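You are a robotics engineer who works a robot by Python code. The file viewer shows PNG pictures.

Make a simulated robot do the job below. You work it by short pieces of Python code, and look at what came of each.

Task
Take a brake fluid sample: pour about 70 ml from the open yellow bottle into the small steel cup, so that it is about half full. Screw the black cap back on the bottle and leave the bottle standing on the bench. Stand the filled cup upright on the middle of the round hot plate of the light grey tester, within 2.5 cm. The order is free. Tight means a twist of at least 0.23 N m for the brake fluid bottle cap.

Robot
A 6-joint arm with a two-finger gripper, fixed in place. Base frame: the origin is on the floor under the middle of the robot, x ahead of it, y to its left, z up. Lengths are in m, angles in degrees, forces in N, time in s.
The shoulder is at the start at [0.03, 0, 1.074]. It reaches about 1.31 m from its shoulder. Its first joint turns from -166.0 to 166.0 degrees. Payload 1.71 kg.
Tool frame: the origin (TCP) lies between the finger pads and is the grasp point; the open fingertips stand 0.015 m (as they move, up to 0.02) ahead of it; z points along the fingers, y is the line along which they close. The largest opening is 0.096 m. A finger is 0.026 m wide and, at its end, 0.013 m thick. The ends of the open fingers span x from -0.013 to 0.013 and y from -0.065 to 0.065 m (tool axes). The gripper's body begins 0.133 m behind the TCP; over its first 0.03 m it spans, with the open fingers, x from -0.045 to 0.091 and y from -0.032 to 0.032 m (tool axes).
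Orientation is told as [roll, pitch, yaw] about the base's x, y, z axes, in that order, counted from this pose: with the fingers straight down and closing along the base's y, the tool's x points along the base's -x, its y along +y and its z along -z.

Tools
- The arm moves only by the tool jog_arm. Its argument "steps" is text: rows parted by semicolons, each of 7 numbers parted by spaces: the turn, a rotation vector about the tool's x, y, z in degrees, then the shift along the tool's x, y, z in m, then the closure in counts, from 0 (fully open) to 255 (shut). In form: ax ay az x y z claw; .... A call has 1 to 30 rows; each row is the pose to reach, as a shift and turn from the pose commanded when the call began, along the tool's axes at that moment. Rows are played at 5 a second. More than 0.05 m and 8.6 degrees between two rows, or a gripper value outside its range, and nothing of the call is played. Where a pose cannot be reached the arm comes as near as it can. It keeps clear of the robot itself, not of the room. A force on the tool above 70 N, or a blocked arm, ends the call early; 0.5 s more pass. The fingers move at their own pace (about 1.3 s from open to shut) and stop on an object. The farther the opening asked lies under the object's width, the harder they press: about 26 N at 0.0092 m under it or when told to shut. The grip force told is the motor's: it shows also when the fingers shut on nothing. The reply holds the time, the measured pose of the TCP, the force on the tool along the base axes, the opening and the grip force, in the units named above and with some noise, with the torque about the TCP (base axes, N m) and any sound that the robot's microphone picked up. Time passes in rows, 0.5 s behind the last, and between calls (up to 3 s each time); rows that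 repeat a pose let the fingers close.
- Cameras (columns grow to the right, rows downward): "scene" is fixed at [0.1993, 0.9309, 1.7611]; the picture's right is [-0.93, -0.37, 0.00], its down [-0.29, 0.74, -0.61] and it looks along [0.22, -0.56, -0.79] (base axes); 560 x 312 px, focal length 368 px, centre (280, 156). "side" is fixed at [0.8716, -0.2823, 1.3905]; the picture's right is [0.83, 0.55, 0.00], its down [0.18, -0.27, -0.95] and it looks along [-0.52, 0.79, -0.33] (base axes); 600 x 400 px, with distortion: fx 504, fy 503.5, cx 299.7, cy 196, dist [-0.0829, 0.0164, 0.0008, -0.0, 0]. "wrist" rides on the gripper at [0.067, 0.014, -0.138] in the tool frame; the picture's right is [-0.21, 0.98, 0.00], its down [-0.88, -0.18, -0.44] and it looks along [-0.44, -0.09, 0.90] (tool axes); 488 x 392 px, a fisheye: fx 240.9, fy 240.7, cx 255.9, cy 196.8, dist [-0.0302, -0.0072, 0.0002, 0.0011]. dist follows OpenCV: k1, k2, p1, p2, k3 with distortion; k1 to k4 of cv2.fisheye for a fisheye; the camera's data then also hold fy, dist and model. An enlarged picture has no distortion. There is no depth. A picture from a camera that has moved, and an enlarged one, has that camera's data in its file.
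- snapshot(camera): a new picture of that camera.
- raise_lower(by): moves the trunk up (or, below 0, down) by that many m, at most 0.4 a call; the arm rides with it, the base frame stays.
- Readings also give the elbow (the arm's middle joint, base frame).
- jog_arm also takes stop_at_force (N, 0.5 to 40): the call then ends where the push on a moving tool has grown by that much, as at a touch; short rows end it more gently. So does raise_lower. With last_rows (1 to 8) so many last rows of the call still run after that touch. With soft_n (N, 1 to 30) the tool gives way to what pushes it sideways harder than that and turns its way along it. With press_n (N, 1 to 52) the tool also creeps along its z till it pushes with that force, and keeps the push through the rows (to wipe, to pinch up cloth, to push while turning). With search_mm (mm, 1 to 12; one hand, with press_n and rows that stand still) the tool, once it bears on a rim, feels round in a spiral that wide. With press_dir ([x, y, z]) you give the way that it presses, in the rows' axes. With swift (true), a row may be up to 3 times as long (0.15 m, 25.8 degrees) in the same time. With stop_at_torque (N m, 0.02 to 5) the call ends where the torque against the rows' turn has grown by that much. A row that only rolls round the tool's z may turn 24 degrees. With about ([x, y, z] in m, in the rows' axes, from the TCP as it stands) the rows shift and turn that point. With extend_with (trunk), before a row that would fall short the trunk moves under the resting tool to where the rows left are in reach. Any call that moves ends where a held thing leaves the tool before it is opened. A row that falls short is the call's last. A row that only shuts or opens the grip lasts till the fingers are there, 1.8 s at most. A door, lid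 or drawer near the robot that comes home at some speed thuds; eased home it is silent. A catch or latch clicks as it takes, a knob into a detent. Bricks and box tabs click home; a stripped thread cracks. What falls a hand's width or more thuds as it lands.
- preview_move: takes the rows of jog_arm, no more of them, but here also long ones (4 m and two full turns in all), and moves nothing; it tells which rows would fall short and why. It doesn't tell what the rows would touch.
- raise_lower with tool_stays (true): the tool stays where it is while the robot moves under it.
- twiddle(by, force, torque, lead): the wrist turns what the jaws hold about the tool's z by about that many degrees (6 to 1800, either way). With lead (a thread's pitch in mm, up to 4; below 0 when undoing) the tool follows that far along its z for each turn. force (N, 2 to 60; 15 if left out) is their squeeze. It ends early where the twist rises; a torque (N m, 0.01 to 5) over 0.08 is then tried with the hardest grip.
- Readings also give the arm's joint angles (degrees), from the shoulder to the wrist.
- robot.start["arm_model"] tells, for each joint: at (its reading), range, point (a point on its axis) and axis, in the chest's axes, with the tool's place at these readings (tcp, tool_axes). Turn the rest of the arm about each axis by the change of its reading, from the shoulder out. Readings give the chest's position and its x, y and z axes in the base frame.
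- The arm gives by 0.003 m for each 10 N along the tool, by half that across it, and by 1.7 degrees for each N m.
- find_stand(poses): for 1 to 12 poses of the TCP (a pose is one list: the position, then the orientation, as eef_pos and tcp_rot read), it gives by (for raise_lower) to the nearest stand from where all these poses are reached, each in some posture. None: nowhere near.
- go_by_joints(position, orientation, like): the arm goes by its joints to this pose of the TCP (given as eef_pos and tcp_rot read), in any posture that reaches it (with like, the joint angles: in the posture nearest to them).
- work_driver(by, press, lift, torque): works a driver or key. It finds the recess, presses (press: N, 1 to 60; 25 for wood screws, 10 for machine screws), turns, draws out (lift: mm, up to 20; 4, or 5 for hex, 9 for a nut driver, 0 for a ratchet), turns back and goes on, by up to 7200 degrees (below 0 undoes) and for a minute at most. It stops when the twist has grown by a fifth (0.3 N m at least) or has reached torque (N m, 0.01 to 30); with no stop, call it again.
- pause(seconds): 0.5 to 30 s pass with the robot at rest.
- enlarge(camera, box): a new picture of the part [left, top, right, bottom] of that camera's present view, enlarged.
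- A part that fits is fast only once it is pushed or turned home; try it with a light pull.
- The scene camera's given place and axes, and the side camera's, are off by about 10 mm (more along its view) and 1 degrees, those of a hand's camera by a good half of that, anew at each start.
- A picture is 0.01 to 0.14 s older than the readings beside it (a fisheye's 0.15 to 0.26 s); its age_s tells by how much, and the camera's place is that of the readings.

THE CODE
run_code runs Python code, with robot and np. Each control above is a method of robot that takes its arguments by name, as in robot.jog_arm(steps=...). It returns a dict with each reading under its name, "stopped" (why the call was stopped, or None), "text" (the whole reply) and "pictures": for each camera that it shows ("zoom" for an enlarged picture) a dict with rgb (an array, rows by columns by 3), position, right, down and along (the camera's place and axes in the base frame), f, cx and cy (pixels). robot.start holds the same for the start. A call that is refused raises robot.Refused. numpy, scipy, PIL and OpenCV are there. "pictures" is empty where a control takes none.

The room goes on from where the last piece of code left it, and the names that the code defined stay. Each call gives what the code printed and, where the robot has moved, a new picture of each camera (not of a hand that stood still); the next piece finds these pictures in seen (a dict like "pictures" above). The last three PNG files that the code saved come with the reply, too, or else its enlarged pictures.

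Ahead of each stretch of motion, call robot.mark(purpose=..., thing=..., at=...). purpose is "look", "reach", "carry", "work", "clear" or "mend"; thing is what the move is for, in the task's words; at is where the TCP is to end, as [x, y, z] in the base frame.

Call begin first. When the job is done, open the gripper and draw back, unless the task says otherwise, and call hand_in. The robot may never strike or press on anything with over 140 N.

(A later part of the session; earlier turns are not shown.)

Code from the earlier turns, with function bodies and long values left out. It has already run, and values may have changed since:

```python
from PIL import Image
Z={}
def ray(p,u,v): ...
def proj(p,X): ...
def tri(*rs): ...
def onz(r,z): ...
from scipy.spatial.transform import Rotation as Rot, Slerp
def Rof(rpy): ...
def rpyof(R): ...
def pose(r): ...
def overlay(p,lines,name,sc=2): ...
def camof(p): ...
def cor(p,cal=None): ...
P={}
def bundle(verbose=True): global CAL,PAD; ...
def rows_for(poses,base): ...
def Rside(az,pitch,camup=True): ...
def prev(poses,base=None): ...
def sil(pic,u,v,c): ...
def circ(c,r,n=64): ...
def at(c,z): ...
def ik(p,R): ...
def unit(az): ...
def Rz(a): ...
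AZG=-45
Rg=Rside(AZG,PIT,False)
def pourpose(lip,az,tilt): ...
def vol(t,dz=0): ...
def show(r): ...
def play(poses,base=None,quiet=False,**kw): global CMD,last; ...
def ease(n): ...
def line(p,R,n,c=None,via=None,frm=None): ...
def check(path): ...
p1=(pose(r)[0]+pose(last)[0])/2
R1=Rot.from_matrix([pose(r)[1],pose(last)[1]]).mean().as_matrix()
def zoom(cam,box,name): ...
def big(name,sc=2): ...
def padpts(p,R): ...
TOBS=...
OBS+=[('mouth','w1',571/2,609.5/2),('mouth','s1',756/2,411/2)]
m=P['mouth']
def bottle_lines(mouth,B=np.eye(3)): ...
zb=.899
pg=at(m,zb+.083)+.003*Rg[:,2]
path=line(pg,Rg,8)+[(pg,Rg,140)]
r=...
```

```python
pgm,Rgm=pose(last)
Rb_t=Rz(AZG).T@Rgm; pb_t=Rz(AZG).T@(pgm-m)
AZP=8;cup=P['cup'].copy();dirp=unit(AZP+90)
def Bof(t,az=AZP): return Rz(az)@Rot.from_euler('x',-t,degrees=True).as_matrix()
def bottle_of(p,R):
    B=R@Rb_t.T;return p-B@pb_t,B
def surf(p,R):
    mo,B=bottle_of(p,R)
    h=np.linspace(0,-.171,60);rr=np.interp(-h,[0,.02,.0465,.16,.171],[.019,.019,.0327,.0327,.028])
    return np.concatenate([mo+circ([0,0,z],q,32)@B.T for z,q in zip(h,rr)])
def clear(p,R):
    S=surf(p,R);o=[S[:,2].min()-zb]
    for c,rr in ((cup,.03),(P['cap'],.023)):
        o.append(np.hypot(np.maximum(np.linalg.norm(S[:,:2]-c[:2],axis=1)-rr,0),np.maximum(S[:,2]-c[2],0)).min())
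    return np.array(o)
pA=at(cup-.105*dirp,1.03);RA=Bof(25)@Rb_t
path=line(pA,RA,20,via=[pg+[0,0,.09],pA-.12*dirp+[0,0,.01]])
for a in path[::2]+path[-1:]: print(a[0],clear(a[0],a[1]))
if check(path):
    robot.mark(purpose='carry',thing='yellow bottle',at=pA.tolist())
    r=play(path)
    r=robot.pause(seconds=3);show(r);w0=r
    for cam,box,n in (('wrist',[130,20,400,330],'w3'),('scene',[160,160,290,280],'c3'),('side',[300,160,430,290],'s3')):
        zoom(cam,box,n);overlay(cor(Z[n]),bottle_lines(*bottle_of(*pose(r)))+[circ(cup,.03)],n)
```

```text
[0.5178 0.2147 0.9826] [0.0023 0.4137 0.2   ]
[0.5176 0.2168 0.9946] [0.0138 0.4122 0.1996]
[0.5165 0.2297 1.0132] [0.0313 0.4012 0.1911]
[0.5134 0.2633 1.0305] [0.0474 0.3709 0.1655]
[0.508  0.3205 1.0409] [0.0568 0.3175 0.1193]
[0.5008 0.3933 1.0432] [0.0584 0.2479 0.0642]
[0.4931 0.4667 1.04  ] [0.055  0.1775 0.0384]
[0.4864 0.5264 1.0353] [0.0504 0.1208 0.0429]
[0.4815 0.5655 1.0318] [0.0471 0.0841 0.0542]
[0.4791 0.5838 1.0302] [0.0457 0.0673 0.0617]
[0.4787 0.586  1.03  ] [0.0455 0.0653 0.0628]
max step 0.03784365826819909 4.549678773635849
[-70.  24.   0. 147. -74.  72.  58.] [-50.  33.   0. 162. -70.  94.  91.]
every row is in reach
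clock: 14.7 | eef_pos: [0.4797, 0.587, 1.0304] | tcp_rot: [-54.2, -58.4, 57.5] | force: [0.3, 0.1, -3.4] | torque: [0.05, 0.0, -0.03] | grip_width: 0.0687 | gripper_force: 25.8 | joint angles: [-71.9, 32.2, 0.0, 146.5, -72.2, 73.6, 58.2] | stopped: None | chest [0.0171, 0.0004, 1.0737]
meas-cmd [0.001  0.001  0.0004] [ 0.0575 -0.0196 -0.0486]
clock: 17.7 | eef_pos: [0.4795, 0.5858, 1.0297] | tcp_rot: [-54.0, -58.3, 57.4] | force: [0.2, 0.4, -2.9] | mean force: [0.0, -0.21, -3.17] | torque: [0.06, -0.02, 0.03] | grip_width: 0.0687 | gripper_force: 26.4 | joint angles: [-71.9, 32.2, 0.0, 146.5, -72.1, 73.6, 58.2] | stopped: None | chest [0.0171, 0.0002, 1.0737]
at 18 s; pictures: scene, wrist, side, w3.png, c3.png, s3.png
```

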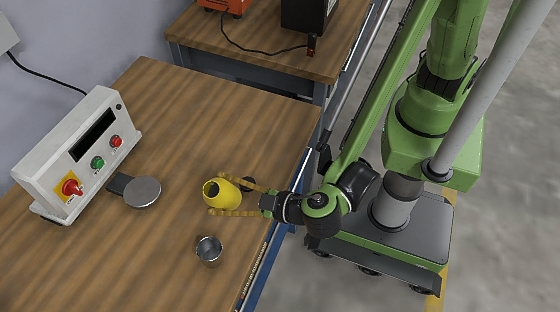

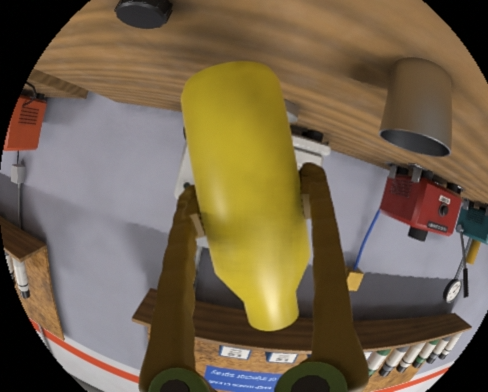

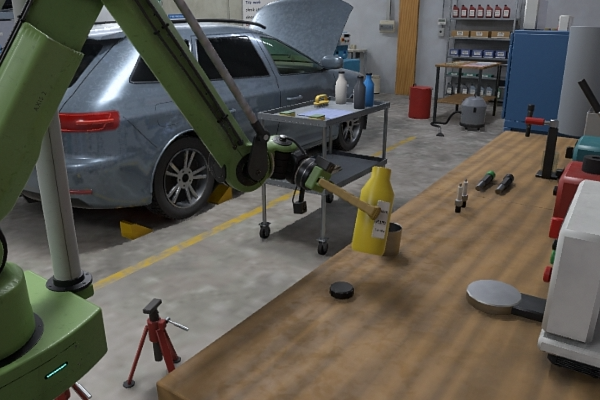

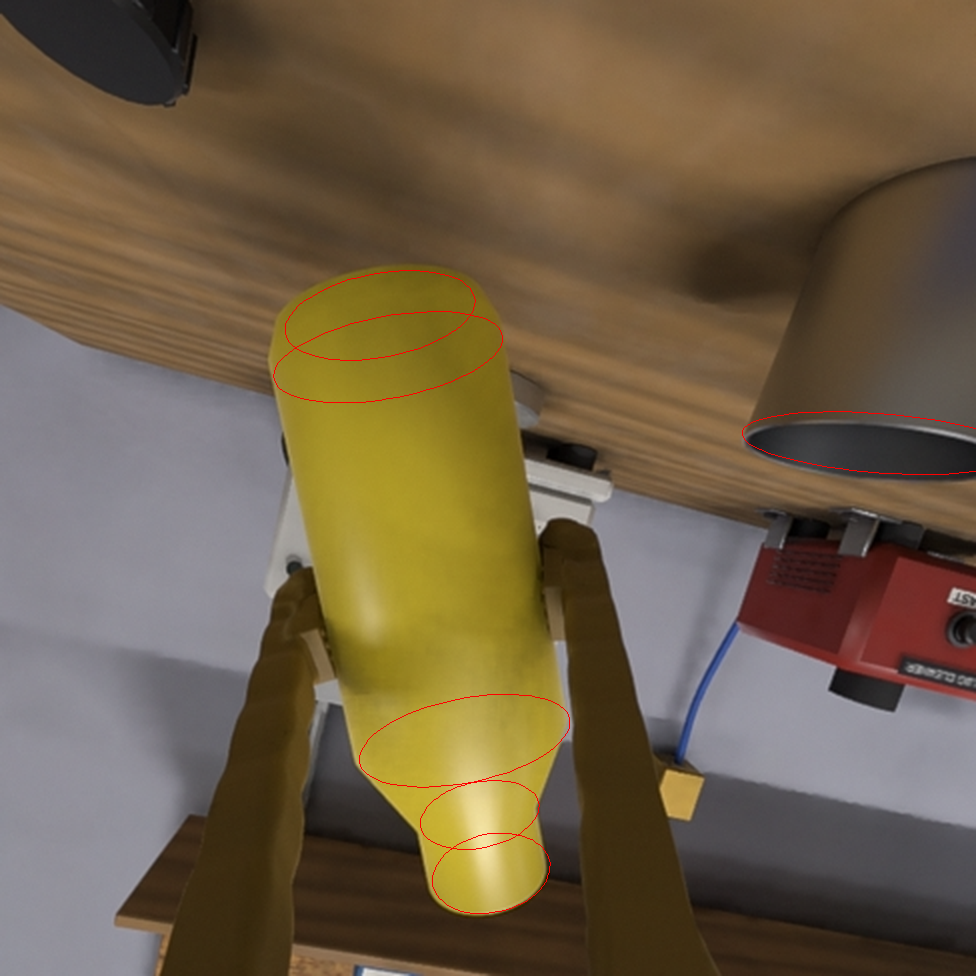

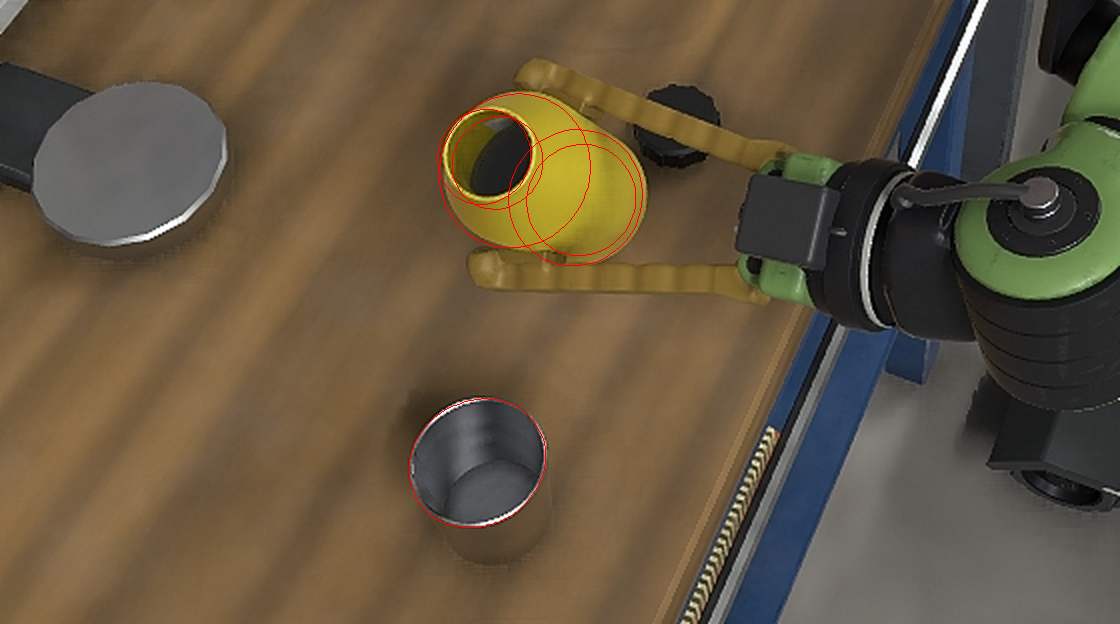

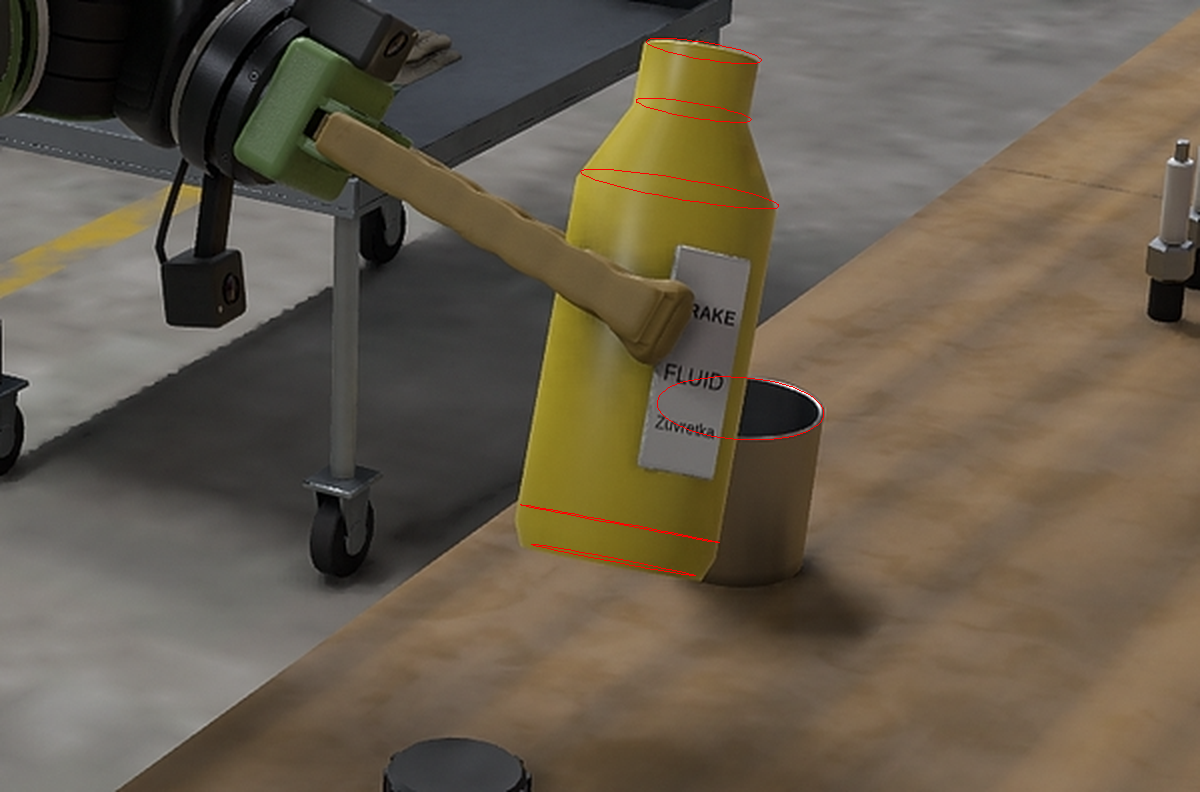

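```python
zoom('scene',[198,177,226,203],'c4')
mo,B=bottle_of(*pose(w0))
def levelline(mo,B,zl,rr=.0312):
    C=circ([0,0,0],rr)@B.T+mo;h=(zl-C[:,2])/B[2,2];return C+h[:,None]*B[:,2]
overlay(cor(Z['c4']),[levelline(mo,B,(mo+B[:,2]*(h-.17))[2]) for h in (.06,.08,.10,.12)]+bottle_lines(mo,B)[:1],'c4')
zoom('wrist',[365,45,470,170],'w4');overlay(cor(Z['w4']),[circ(cup,.03),circ(at(cup,zb),.0255)],'w4')
def lipz(t): 
    a=np.radians(t);return max(zb+.013+.171*np.cos(a)+.012*np.sin(a),cup[2]+.019)
def pourpose(t,back=.007):
    B=Bof(t);lip=at(cup-back*dirp,lipz(t));mouth=lip-B@np.array([0,.018,0])
    return mouth+B@pb_t,B@Rb_t
for t in (50,60,65,70,72,75,78,80,83,86):
    p,R=pourpose(t);print(t,p,round(lipz(t)-cup[2],4),clear(p,R),'finger z',(p+R@[0,.052,0])[2]-zb,round(vol(t)))
```

```text
50 [0.4789 0.6039 0.9872] 0.072 [0.0145 0.0257 0.0492] finger z 0.048238493516401304 406
60 [0.4798 0.5976 0.9786] 0.0488 [0.0147 0.0162 0.0403] finger z 0.034459677183623194 380
65 [0.4801 0.5954 0.9735] 0.036 [0.0148 0.0122 0.0353] finger z 0.027298659015619675 358
70 [0.4803 0.5939 0.968 ] 0.0226 [0.0144 0.0068 0.0306] finger z 0.020028819418741017 326
72 [0.4804 0.5934 0.9675] 0.019 [0.0159 0.0055 0.0296] finger z 0.018962281125097458 308
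75 [0.4804 0.593  0.9722] 0.019 [0.0237 0.007  0.0303] finger z 0.02297039620294994 273
78 [0.4805 0.5928 0.977 ] 0.019 [0.0316 0.0085 0.0328] finger z 0.02713239720618643 232
80 [0.4804 0.5929 0.9802] 0.019 [0.037  0.0096 0.0356] finger z 0.0299869396843645 203
83 [0.4804 0.5931 0.985 ] 0.019 [0.0451 0.0111 0.0411] finger z 0.03437987249185459 159
86 [0.4803 0.5936 0.9898] 0.019 [0.0533 0.0126 0.0477] finger z 0.03889541864328372 116
at 18 s; pictures: c4.png, w4.png
```

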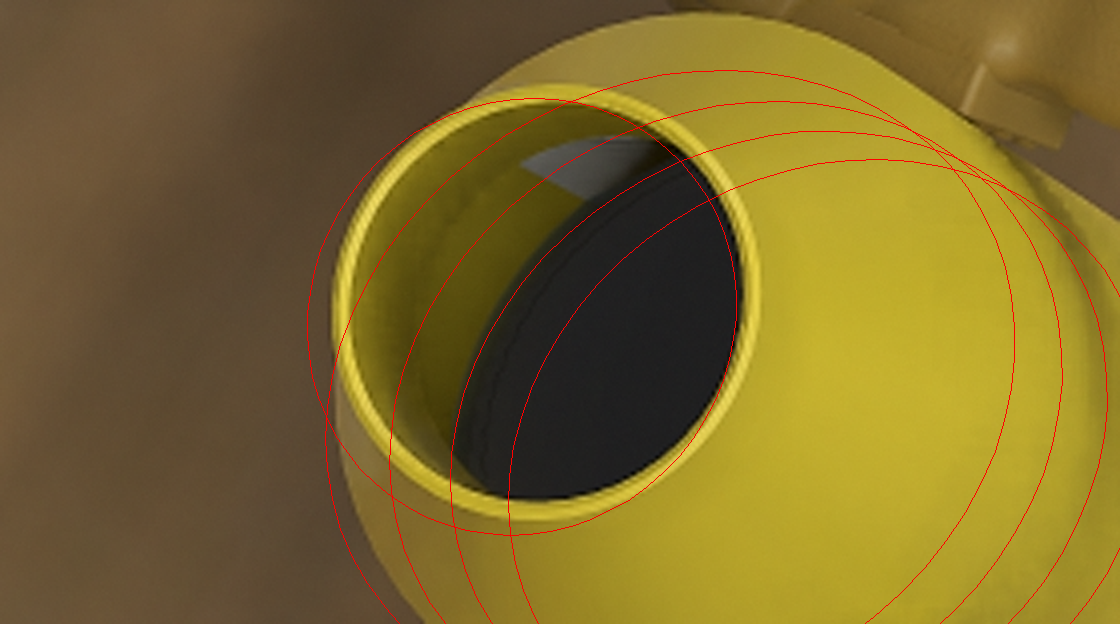

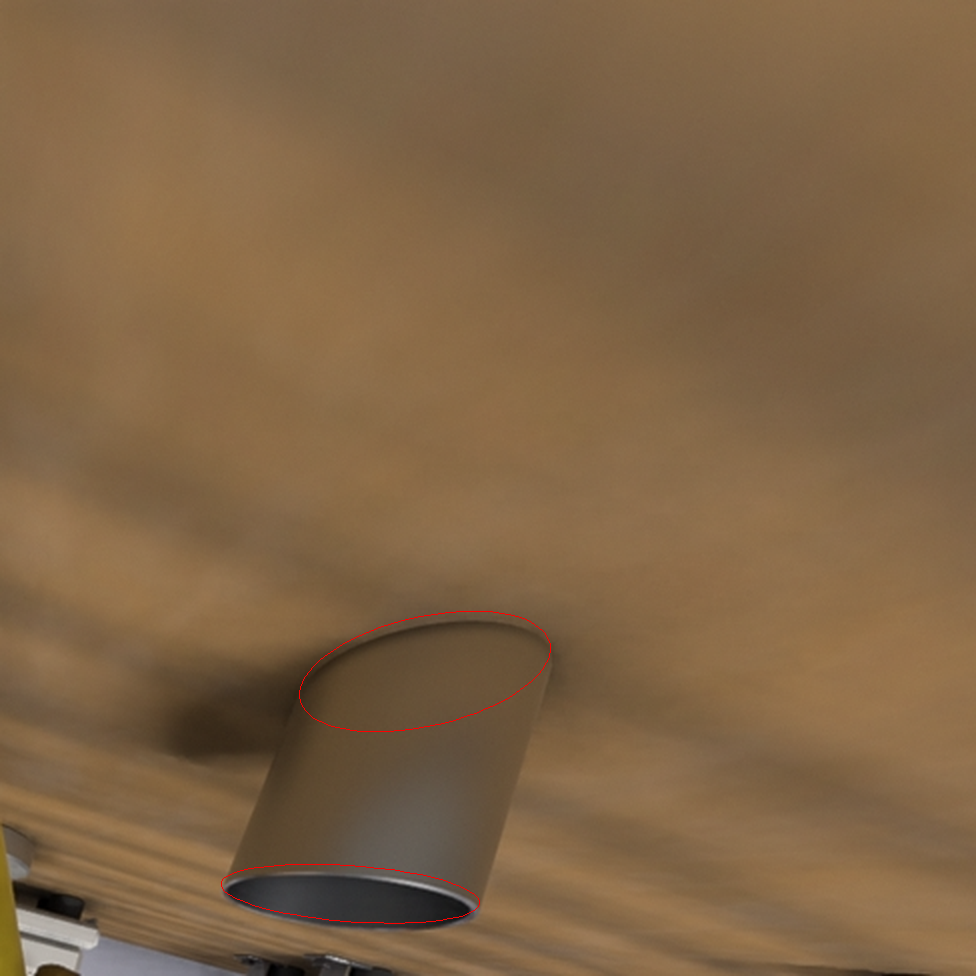

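```python
cup[2]=.960
def lipz(t): 
    a=np.radians(t);x=zb+.016+.171*np.cos(a)+.012*np.sin(a);y=cup[2]+.021
    return .5*(x+y+np.hypot(x-y,.008))
pb_t=pb_t+np.array([.0012,.0005,0])
def tiltpose(t):
    p,R=pourpose(t)
    if t<55:
        u=(55-t)/30;p=p+(pA-pourpose(25)[0])*u*u
    return p,R,140
path=[tiltpose(25+47*u) for u in ease(17)]
print(np.min([clear(a[0],a[1]) for a in path],0))
def lookpour():
    zoom('scene',[180,212,240,272],'cp');big('cp')
if check(path):
    robot.mark(purpose='work',thing='yellow bottle',at=tiltpose(81)[0].tolist())
    r=play(path);T=72
    lookpour();zoom('side',[335,195,435,295],'sp');big('sp')
```

```text
[0.018  0.0091 0.0318]
max step 0.006631505209749982 4.336612894775185
[-72.  33.   0. 147. -84.  72.  16.] [-71.  48.   0. 154. -71.  83.  57.]
every row is in reach
clock: 21.3 | eef_pos: [0.4816, 0.5946, 0.9729] | tcp_rot: [-83.6, -17.0, 77.3] | force: [0.2, -0.3, -3.5] | torque: [0.06, -0.02, 0.01] | grip_width: 0.0687 | gripper_force: 26.1 | joint angles: [-73.5, 46.9, 0.0, 153.6, -84.8, 84.4, 16.7] | stopped: None | chest [0.0171, 0.0003, 1.0737]
meas-cmd [ 0.0001  0.0008 -0.0002] [0.3046 0.2425 0.2141]
at 22 s; pictures: scene, wrist, side, cp.png, sp.png
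```

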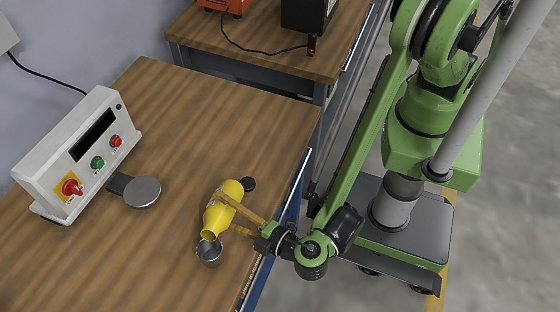

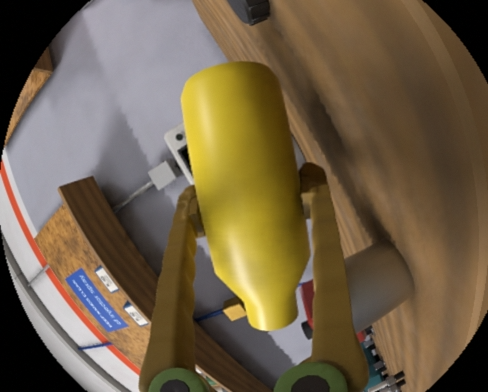

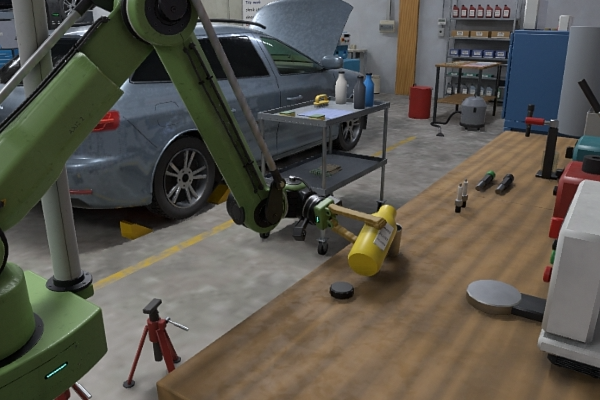

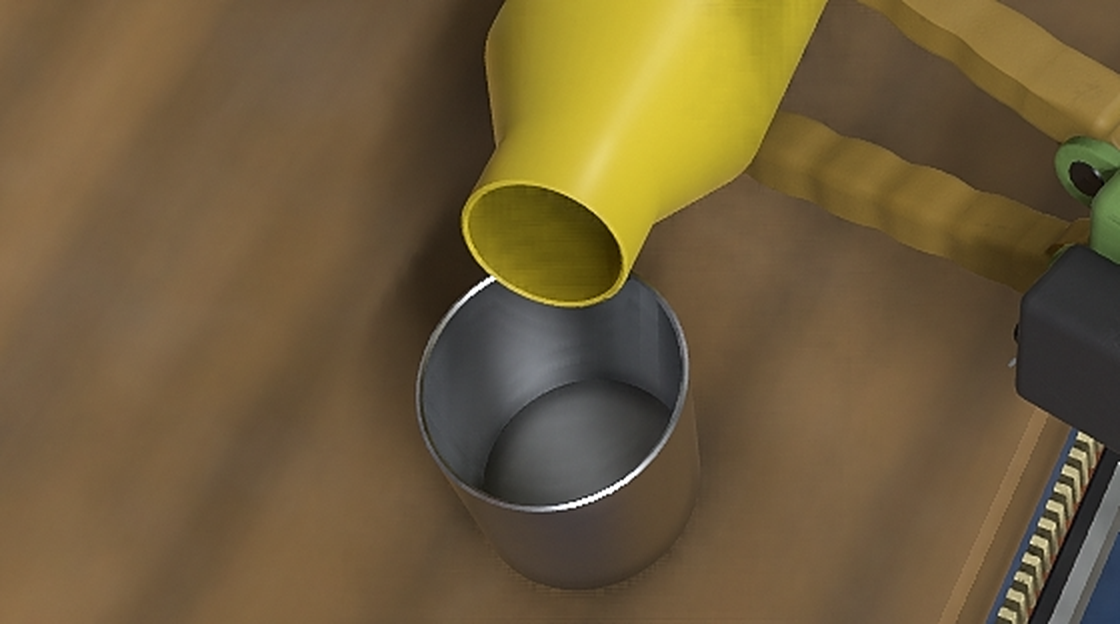

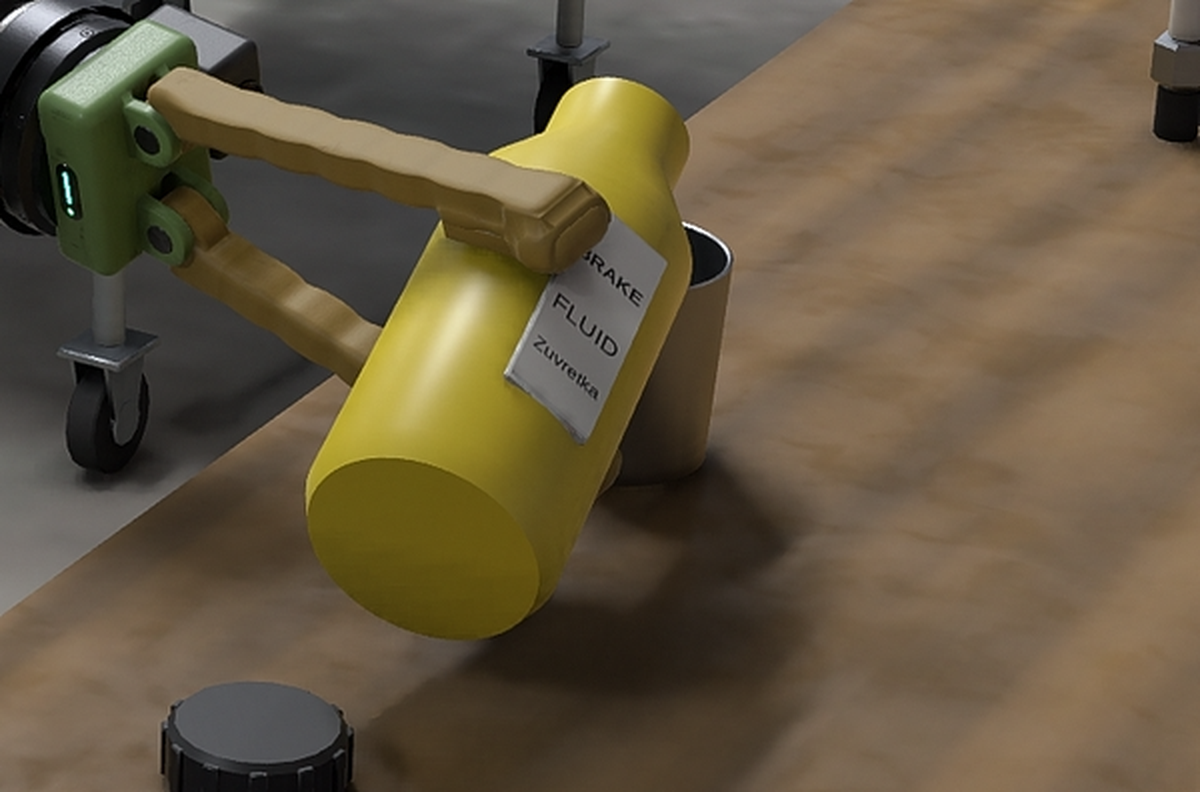

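```python
r=robot.pause(seconds=2);print(r['mean force']);W0=r['mean force'][2]
def tilt_to(t,rate=2.5,hold=6):
    global T
    n=max(2,int(np.ceil(abs(t-T)/rate*5)))
    path=[tiltpose(x) for x in np.linspace(T,t,n+1)[1:]]+[tiltpose(t)]*hold
    r=play(path);T=t
    mo,B=bottle_of(*pose(r));print('tilt',np.degrees(np.arccos(B[2,2])),'lip-cup',mo+B@[0,.018,0]-cup)
    return r
def cupr(z): return np.interp(z,[zb,cup[2]],[.0243,.0288])
def cupvol(z): 
    zz=np.linspace(zb+.003,z,100);return np.pi*np.mean(cupr(zz)**2)*(z-zz[0])*1e6
def lookpour():
    zoom('scene',[184,222,234,270],'cp')
    overlay(cor(Z['cp']),[circ(at(cup,z),cupr(z))[44:64] for z in zb+np.array([.003,.02,.035,.05,.061])],'cpo');big('cp')
print([(h,round(cupvol(zb+h))) for h in (.02,.03,.035,.04,.05,.061)])
r=tilt_to(77.5);lookpour()
```

```text
[0.02, -0.22, -3.27]
[(0.02, 34), (0.03, 55), (0.035, 66), (0.04, 78), (0.05, 102), (0.061, 130)]
clock: 27.6 | eef_pos: [0.482, 0.5949, 0.9797] | tcp_rot: [-85.7, -11.7, 77.5] | force: [-0.2, -0.2, -3.3] | mean force: [-0.17, 0.08, -3.23] | torque: [0.06, -0.04, 0.0] | grip_width: 0.0687 | gripper_force: 25.5 | joint angles: [-73.6, 47.2, 0.0, 153.4, -86.7, 85.3, 11.7] | stopped: None | chest [0.0171, 0.0003, 1.0737]
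meas-cmd [0.0004 0.0018 0.0002] [ 0.1353  0.1815 -0.1244]
tilt 77.34097004240382 lip-cup [ 0.0016 -0.0051  0.0223]
at 28 s; pictures: scene, wrist, side, cpo.png, cp.png
```

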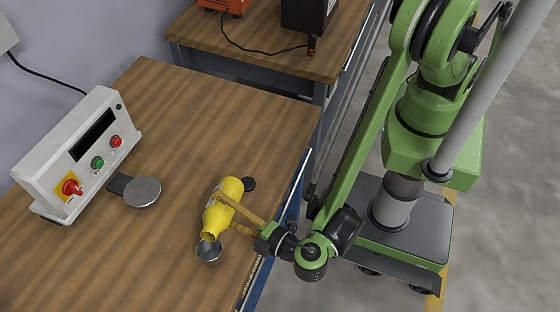

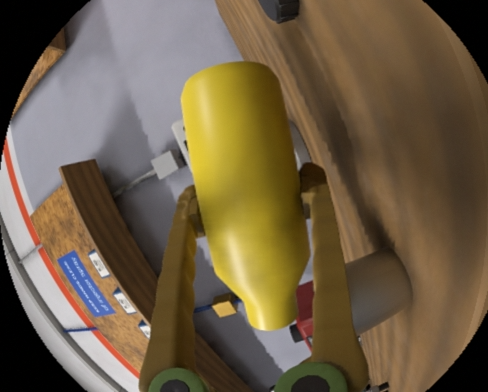

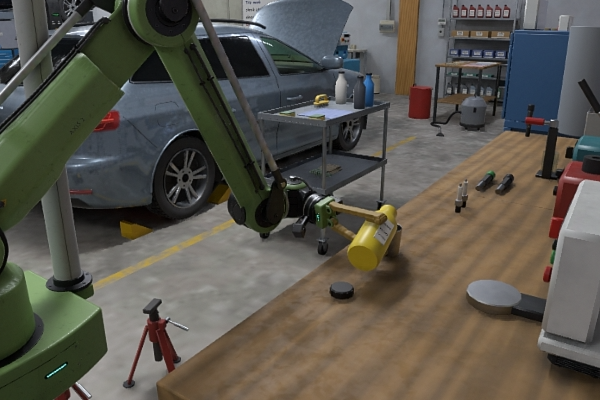

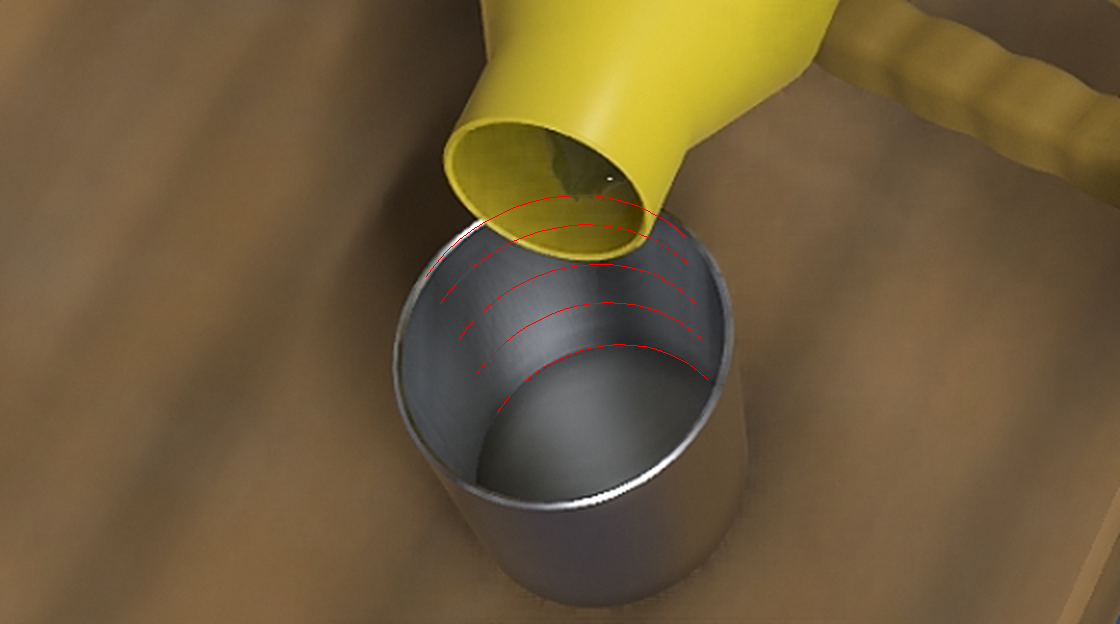

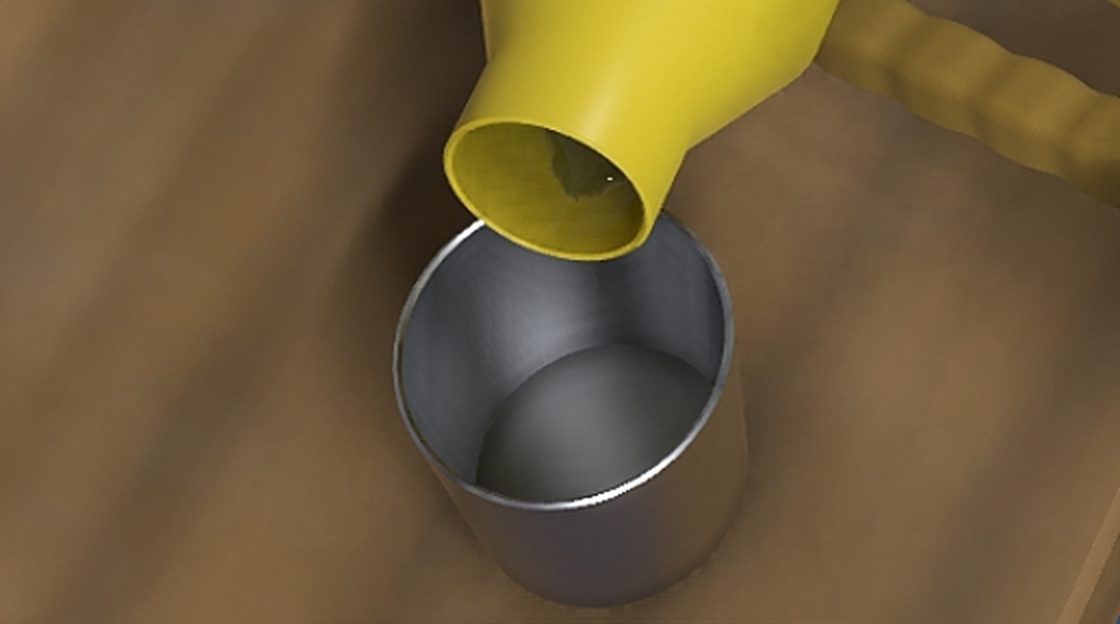

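```python
print(vol(77.3,-.0026))
r=tilt_to(81,rate=2.0);lookpour();zoom('wrist',[240,250,420,380],'wp');
```

```text
219.5648790973156
clock: 30.7 | eef_pos: [0.4823, 0.594, 0.9843] | tcp_rot: [-86.9, -8.4, 77.7] | force: [-0.3, -0.8, -3.9] | mean force: [0.3, -0.37, -3.08] | torque: [0.03, 0.0, 0.0] | grip_width: 0.0687 | gripper_force: 26.3 | joint angles: [-73.6, 47.2, 0.0, 153.3, -87.8, 85.5, 8.5] | stopped: None | chest [0.0171, 0.0003, 1.0737]
meas-cmd [ 0.0007  0.0009 -0.0005] [ 0.1257  0.2149 -0.1448]
tilt 80.8459208070039 lip-cup [ 0.0019 -0.006   0.0213]
at 31 s; pictures: scene, wrist, side, cpo.png, cp.png, wp.png
```

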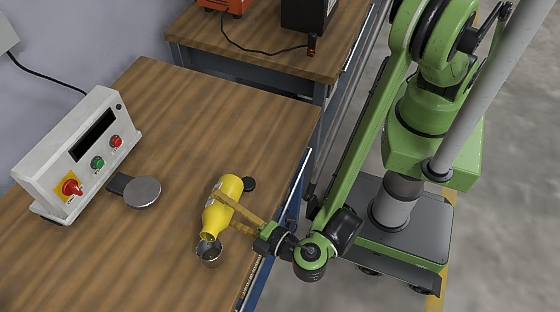

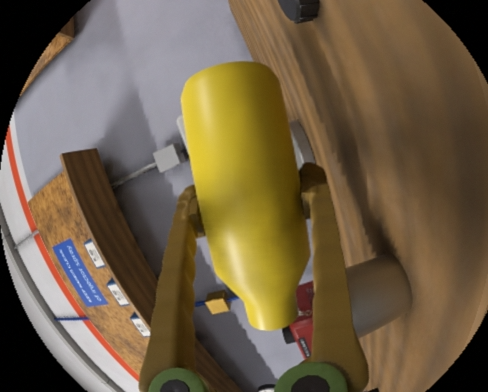

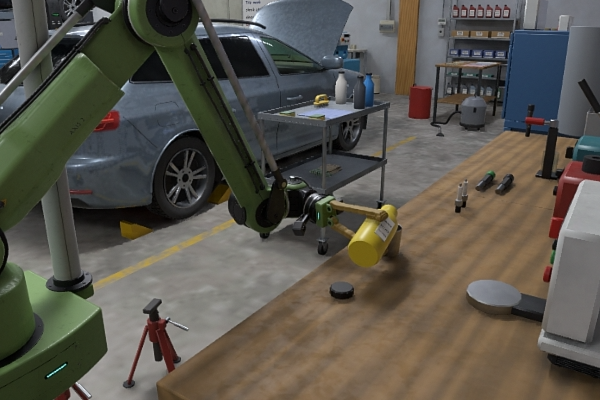

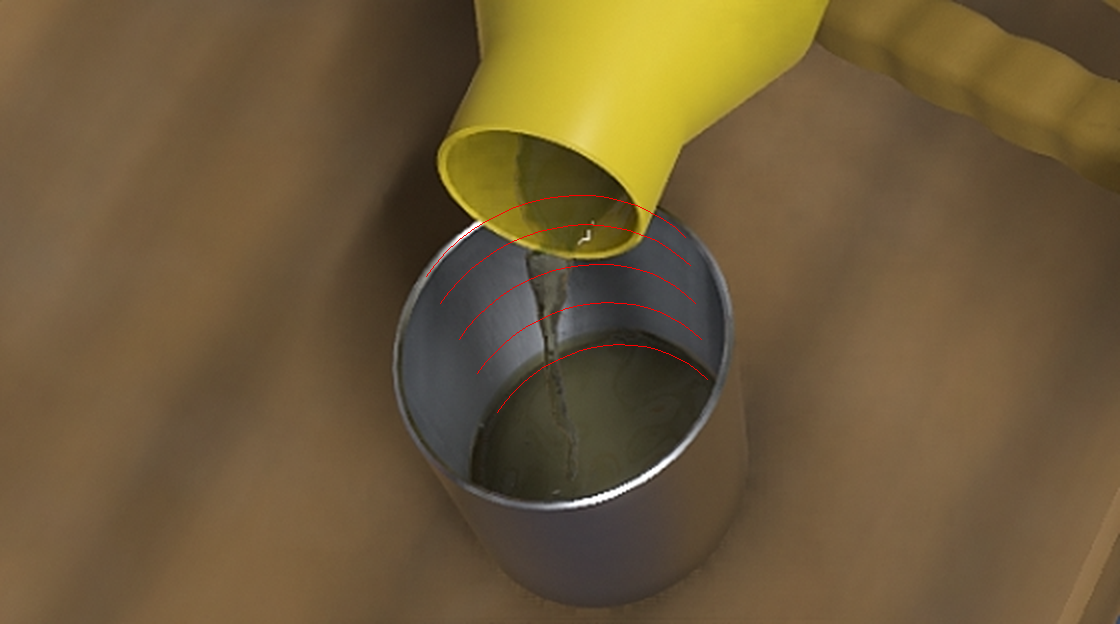

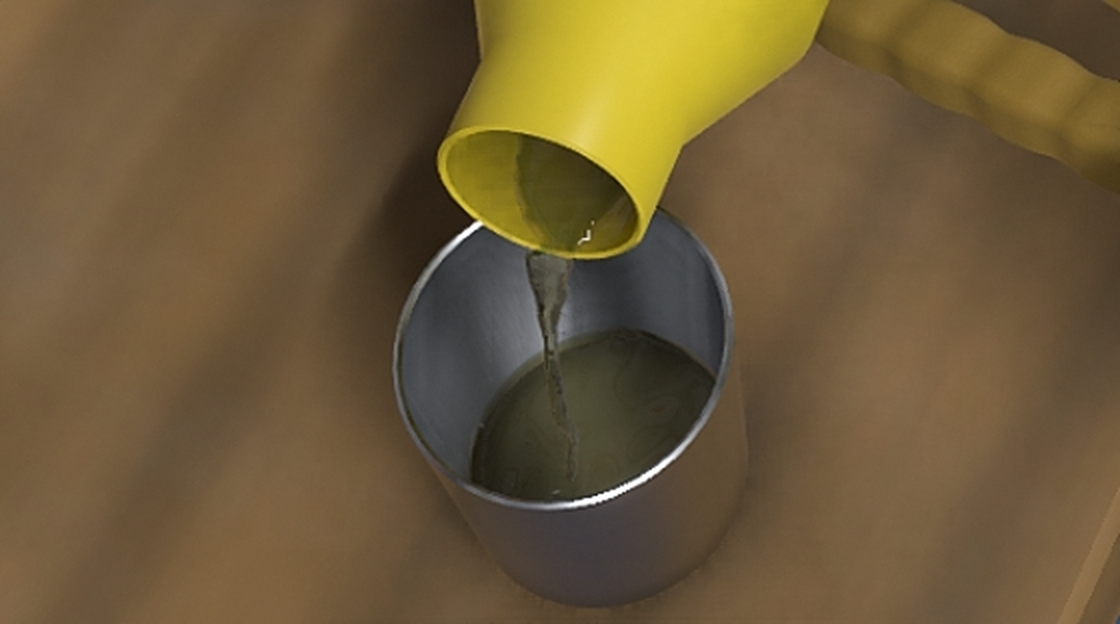

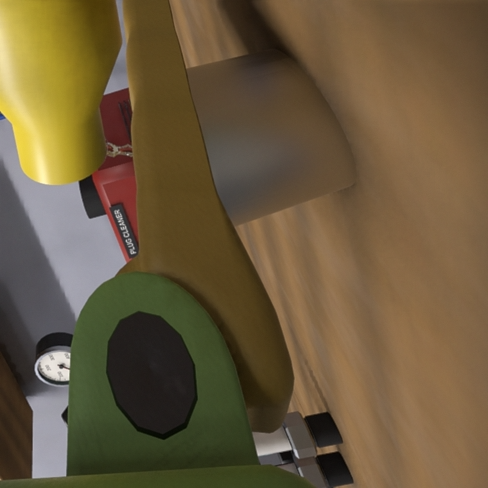

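```python
r=tilt_to(83.3,rate=1.5,hold=8);lookpour()
```

```text
clock: 37.9 | eef_pos: [0.482, 0.5944, 0.9883] | tcp_rot: [-87.8, -6.0, 77.9] | force: [-0.3, 0.6, -2.7] | mean force: [-0.31, 0.15, -2.87] | torque: [0.07, -0.04, -0.02] | grip_width: 0.0687 | gripper_force: 25.3 | joint angles: [-73.6, 47.2, 0.0, 153.3, -88.7, 85.6, 6.1] | stopped: None | chest [0.0171, 0.0002, 1.0737]
meas-cmd [ 0.0004  0.0011 -0.    ] [-0.1307  0.1649 -0.0656]
tilt 83.40656959061936 lip-cup [ 0.0015 -0.0059  0.0213]
at 38 s; pictures: scene, wrist, side, cpo.png, cp.png
```

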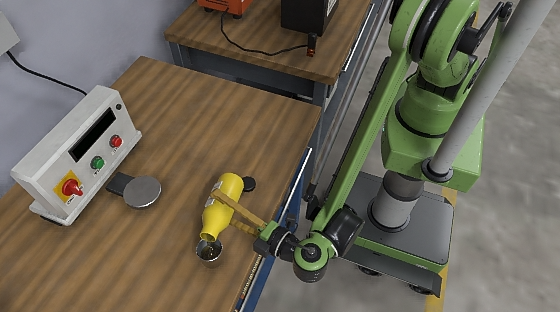

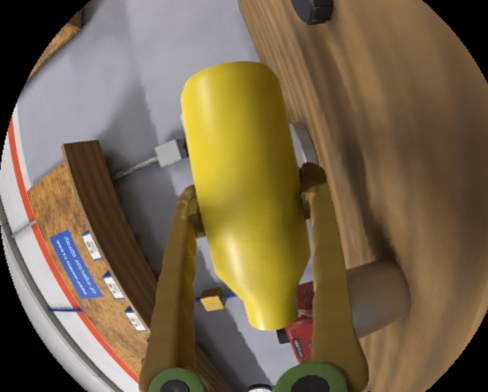

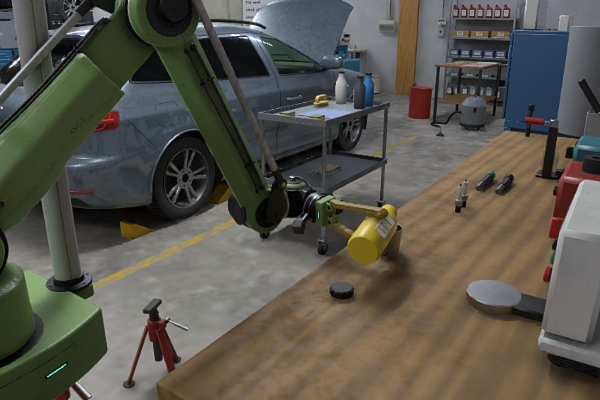

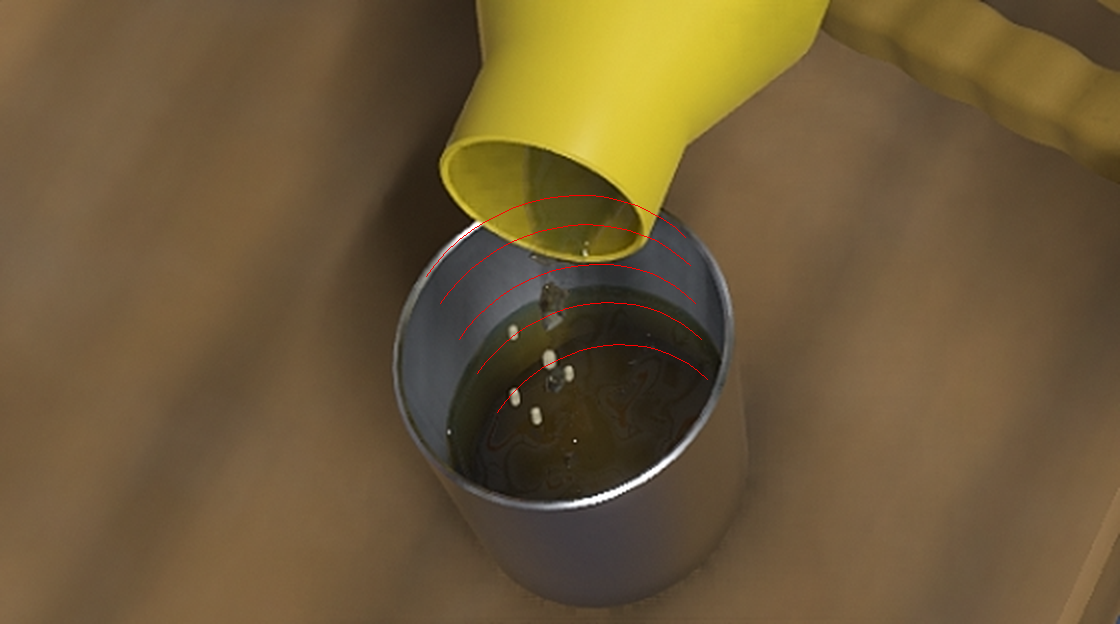

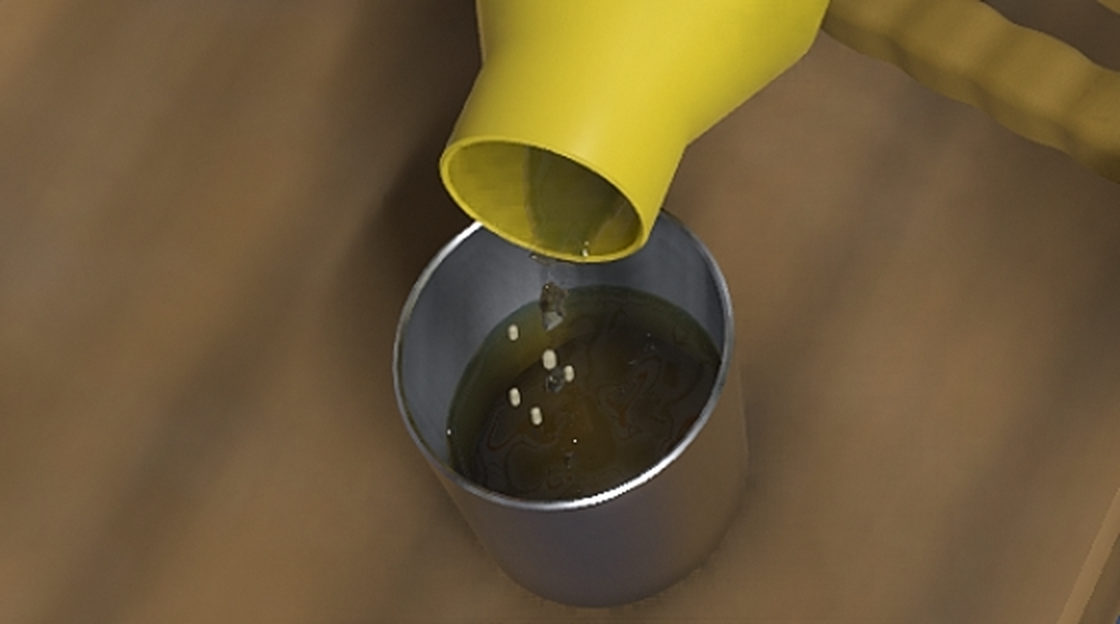

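```python
r=tilt_to(84.5,rate=1.5,hold=8);lookpour()
```

```text
clock: 43.8 | eef_pos: [0.4824, 0.5949, 0.9913] | tcp_rot: [-88.2, -5.3, 77.8] | force: [-0.4, -0.2, -3.0] | mean force: [0.09, 0.05, -2.48] | torque: [0.01, -0.03, -0.02] | grip_width: 0.0687 | gripper_force: 25.9 | joint angles: [-73.6, 47.2, 0.0, 153.1, -89.1, 85.6, 5.4] | stopped: None | chest [0.0171, 0.0002, 1.0737]
meas-cmd [0.0008 0.0014 0.0011] [ 0.2902  0.0877 -0.2069]
tilt 84.20049832273368 lip-cup [ 0.0021 -0.0054  0.023 ]
at 44 s; pictures: scene, wrist, side, cpo.png, cp.png
```

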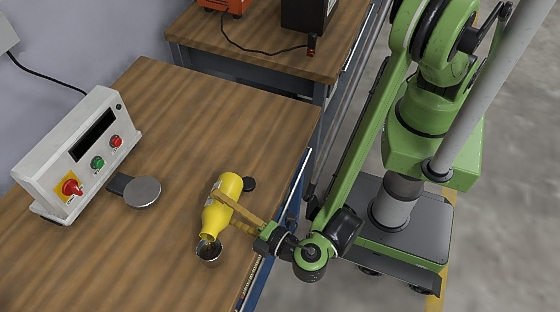

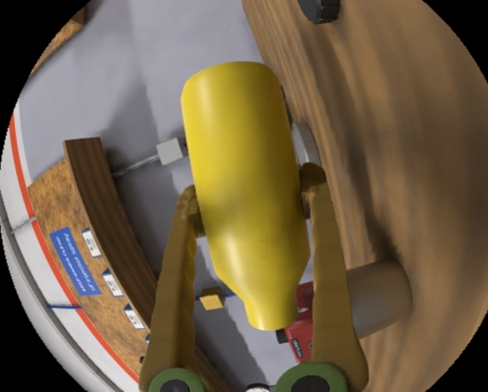

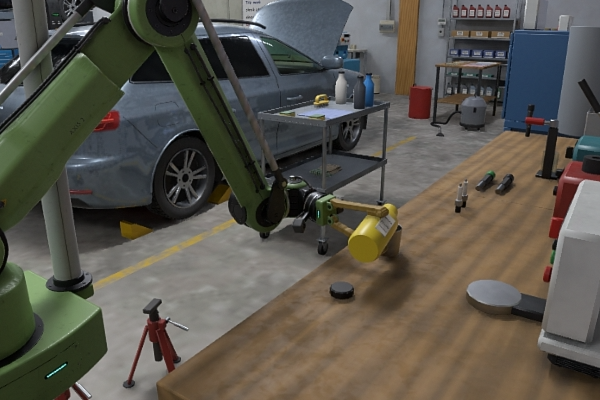

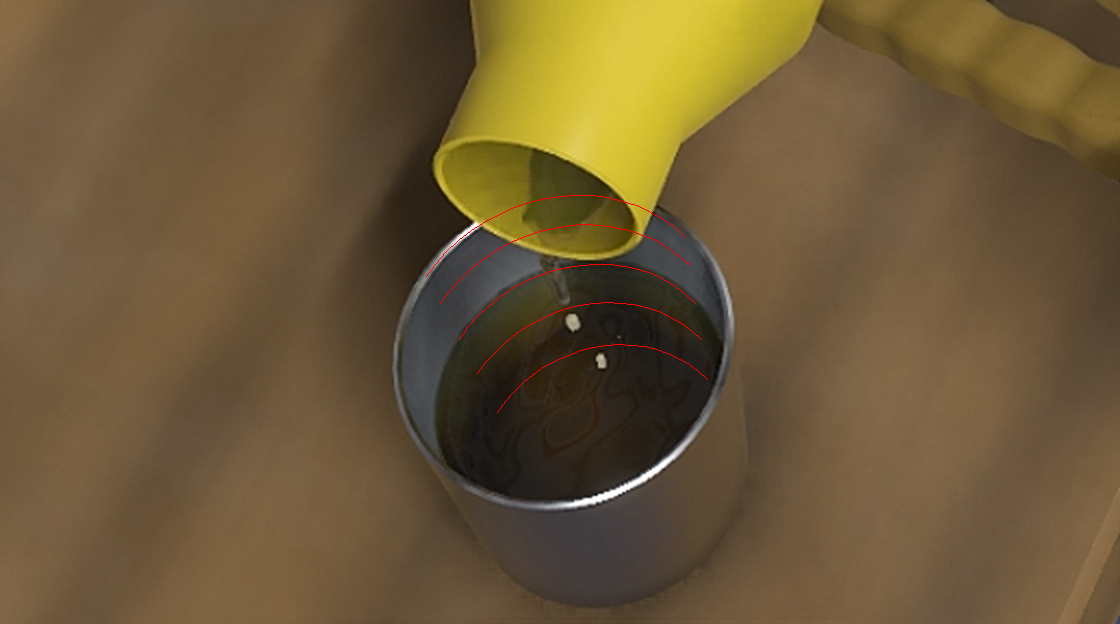

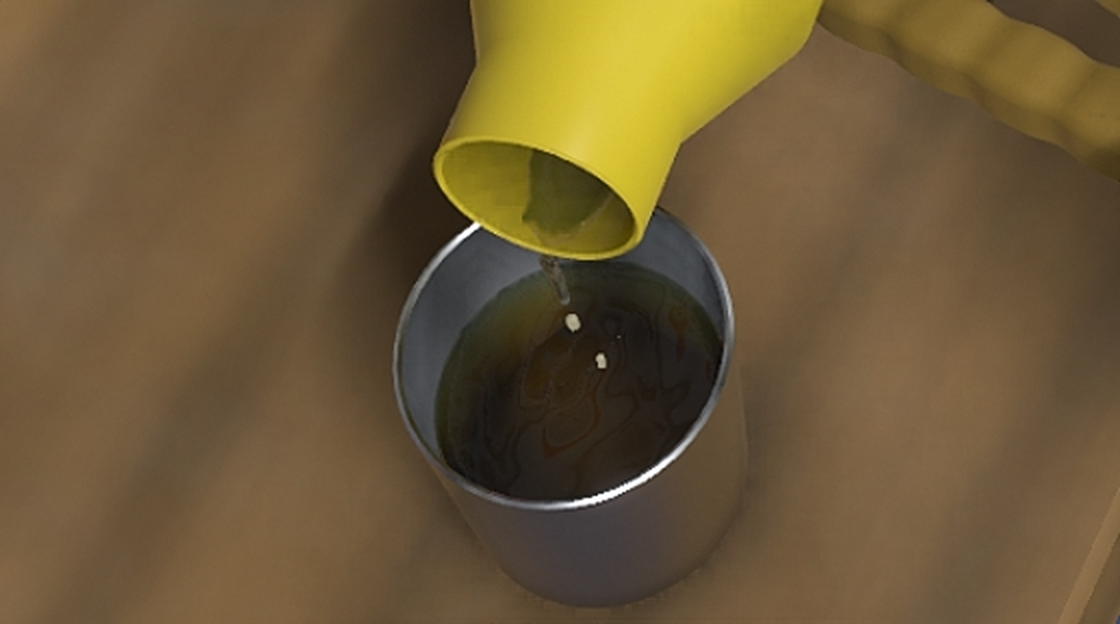

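```python
path=[tiltpose(84.5-16.5*u) for u in ease(7)]
robot.mark(purpose='work',thing='yellow bottle',at=path[-1][0].tolist())
r=play(path);T=68
r=robot.pause(seconds=3);print(r['mean force'],W0);lookpour()
```

```text
clock: 45.7 | eef_pos: [0.4809, 0.5942, 0.9739] | tcp_rot: [-82.2, -20.3, 76.5] | force: [-0.3, -0.6, -1.6] | torque: [0.04, 0.03, 0.0] | grip_width: 0.0687 | gripper_force: 25.5 | joint angles: [-73.5, 46.1, 0.0, 153.0, -83.5, 84.3, 20.0] | stopped: None | chest [0.0171, 0.0001, 1.0737]
meas-cmd [-0.0005 -0.0005 -0.0004] [-0.1407  0.2269 -0.1235]
[0.16, 0.05, -2.4] -3.27
at 49 s; pictures: scene, wrist, side, cpo.png, cp.png
```

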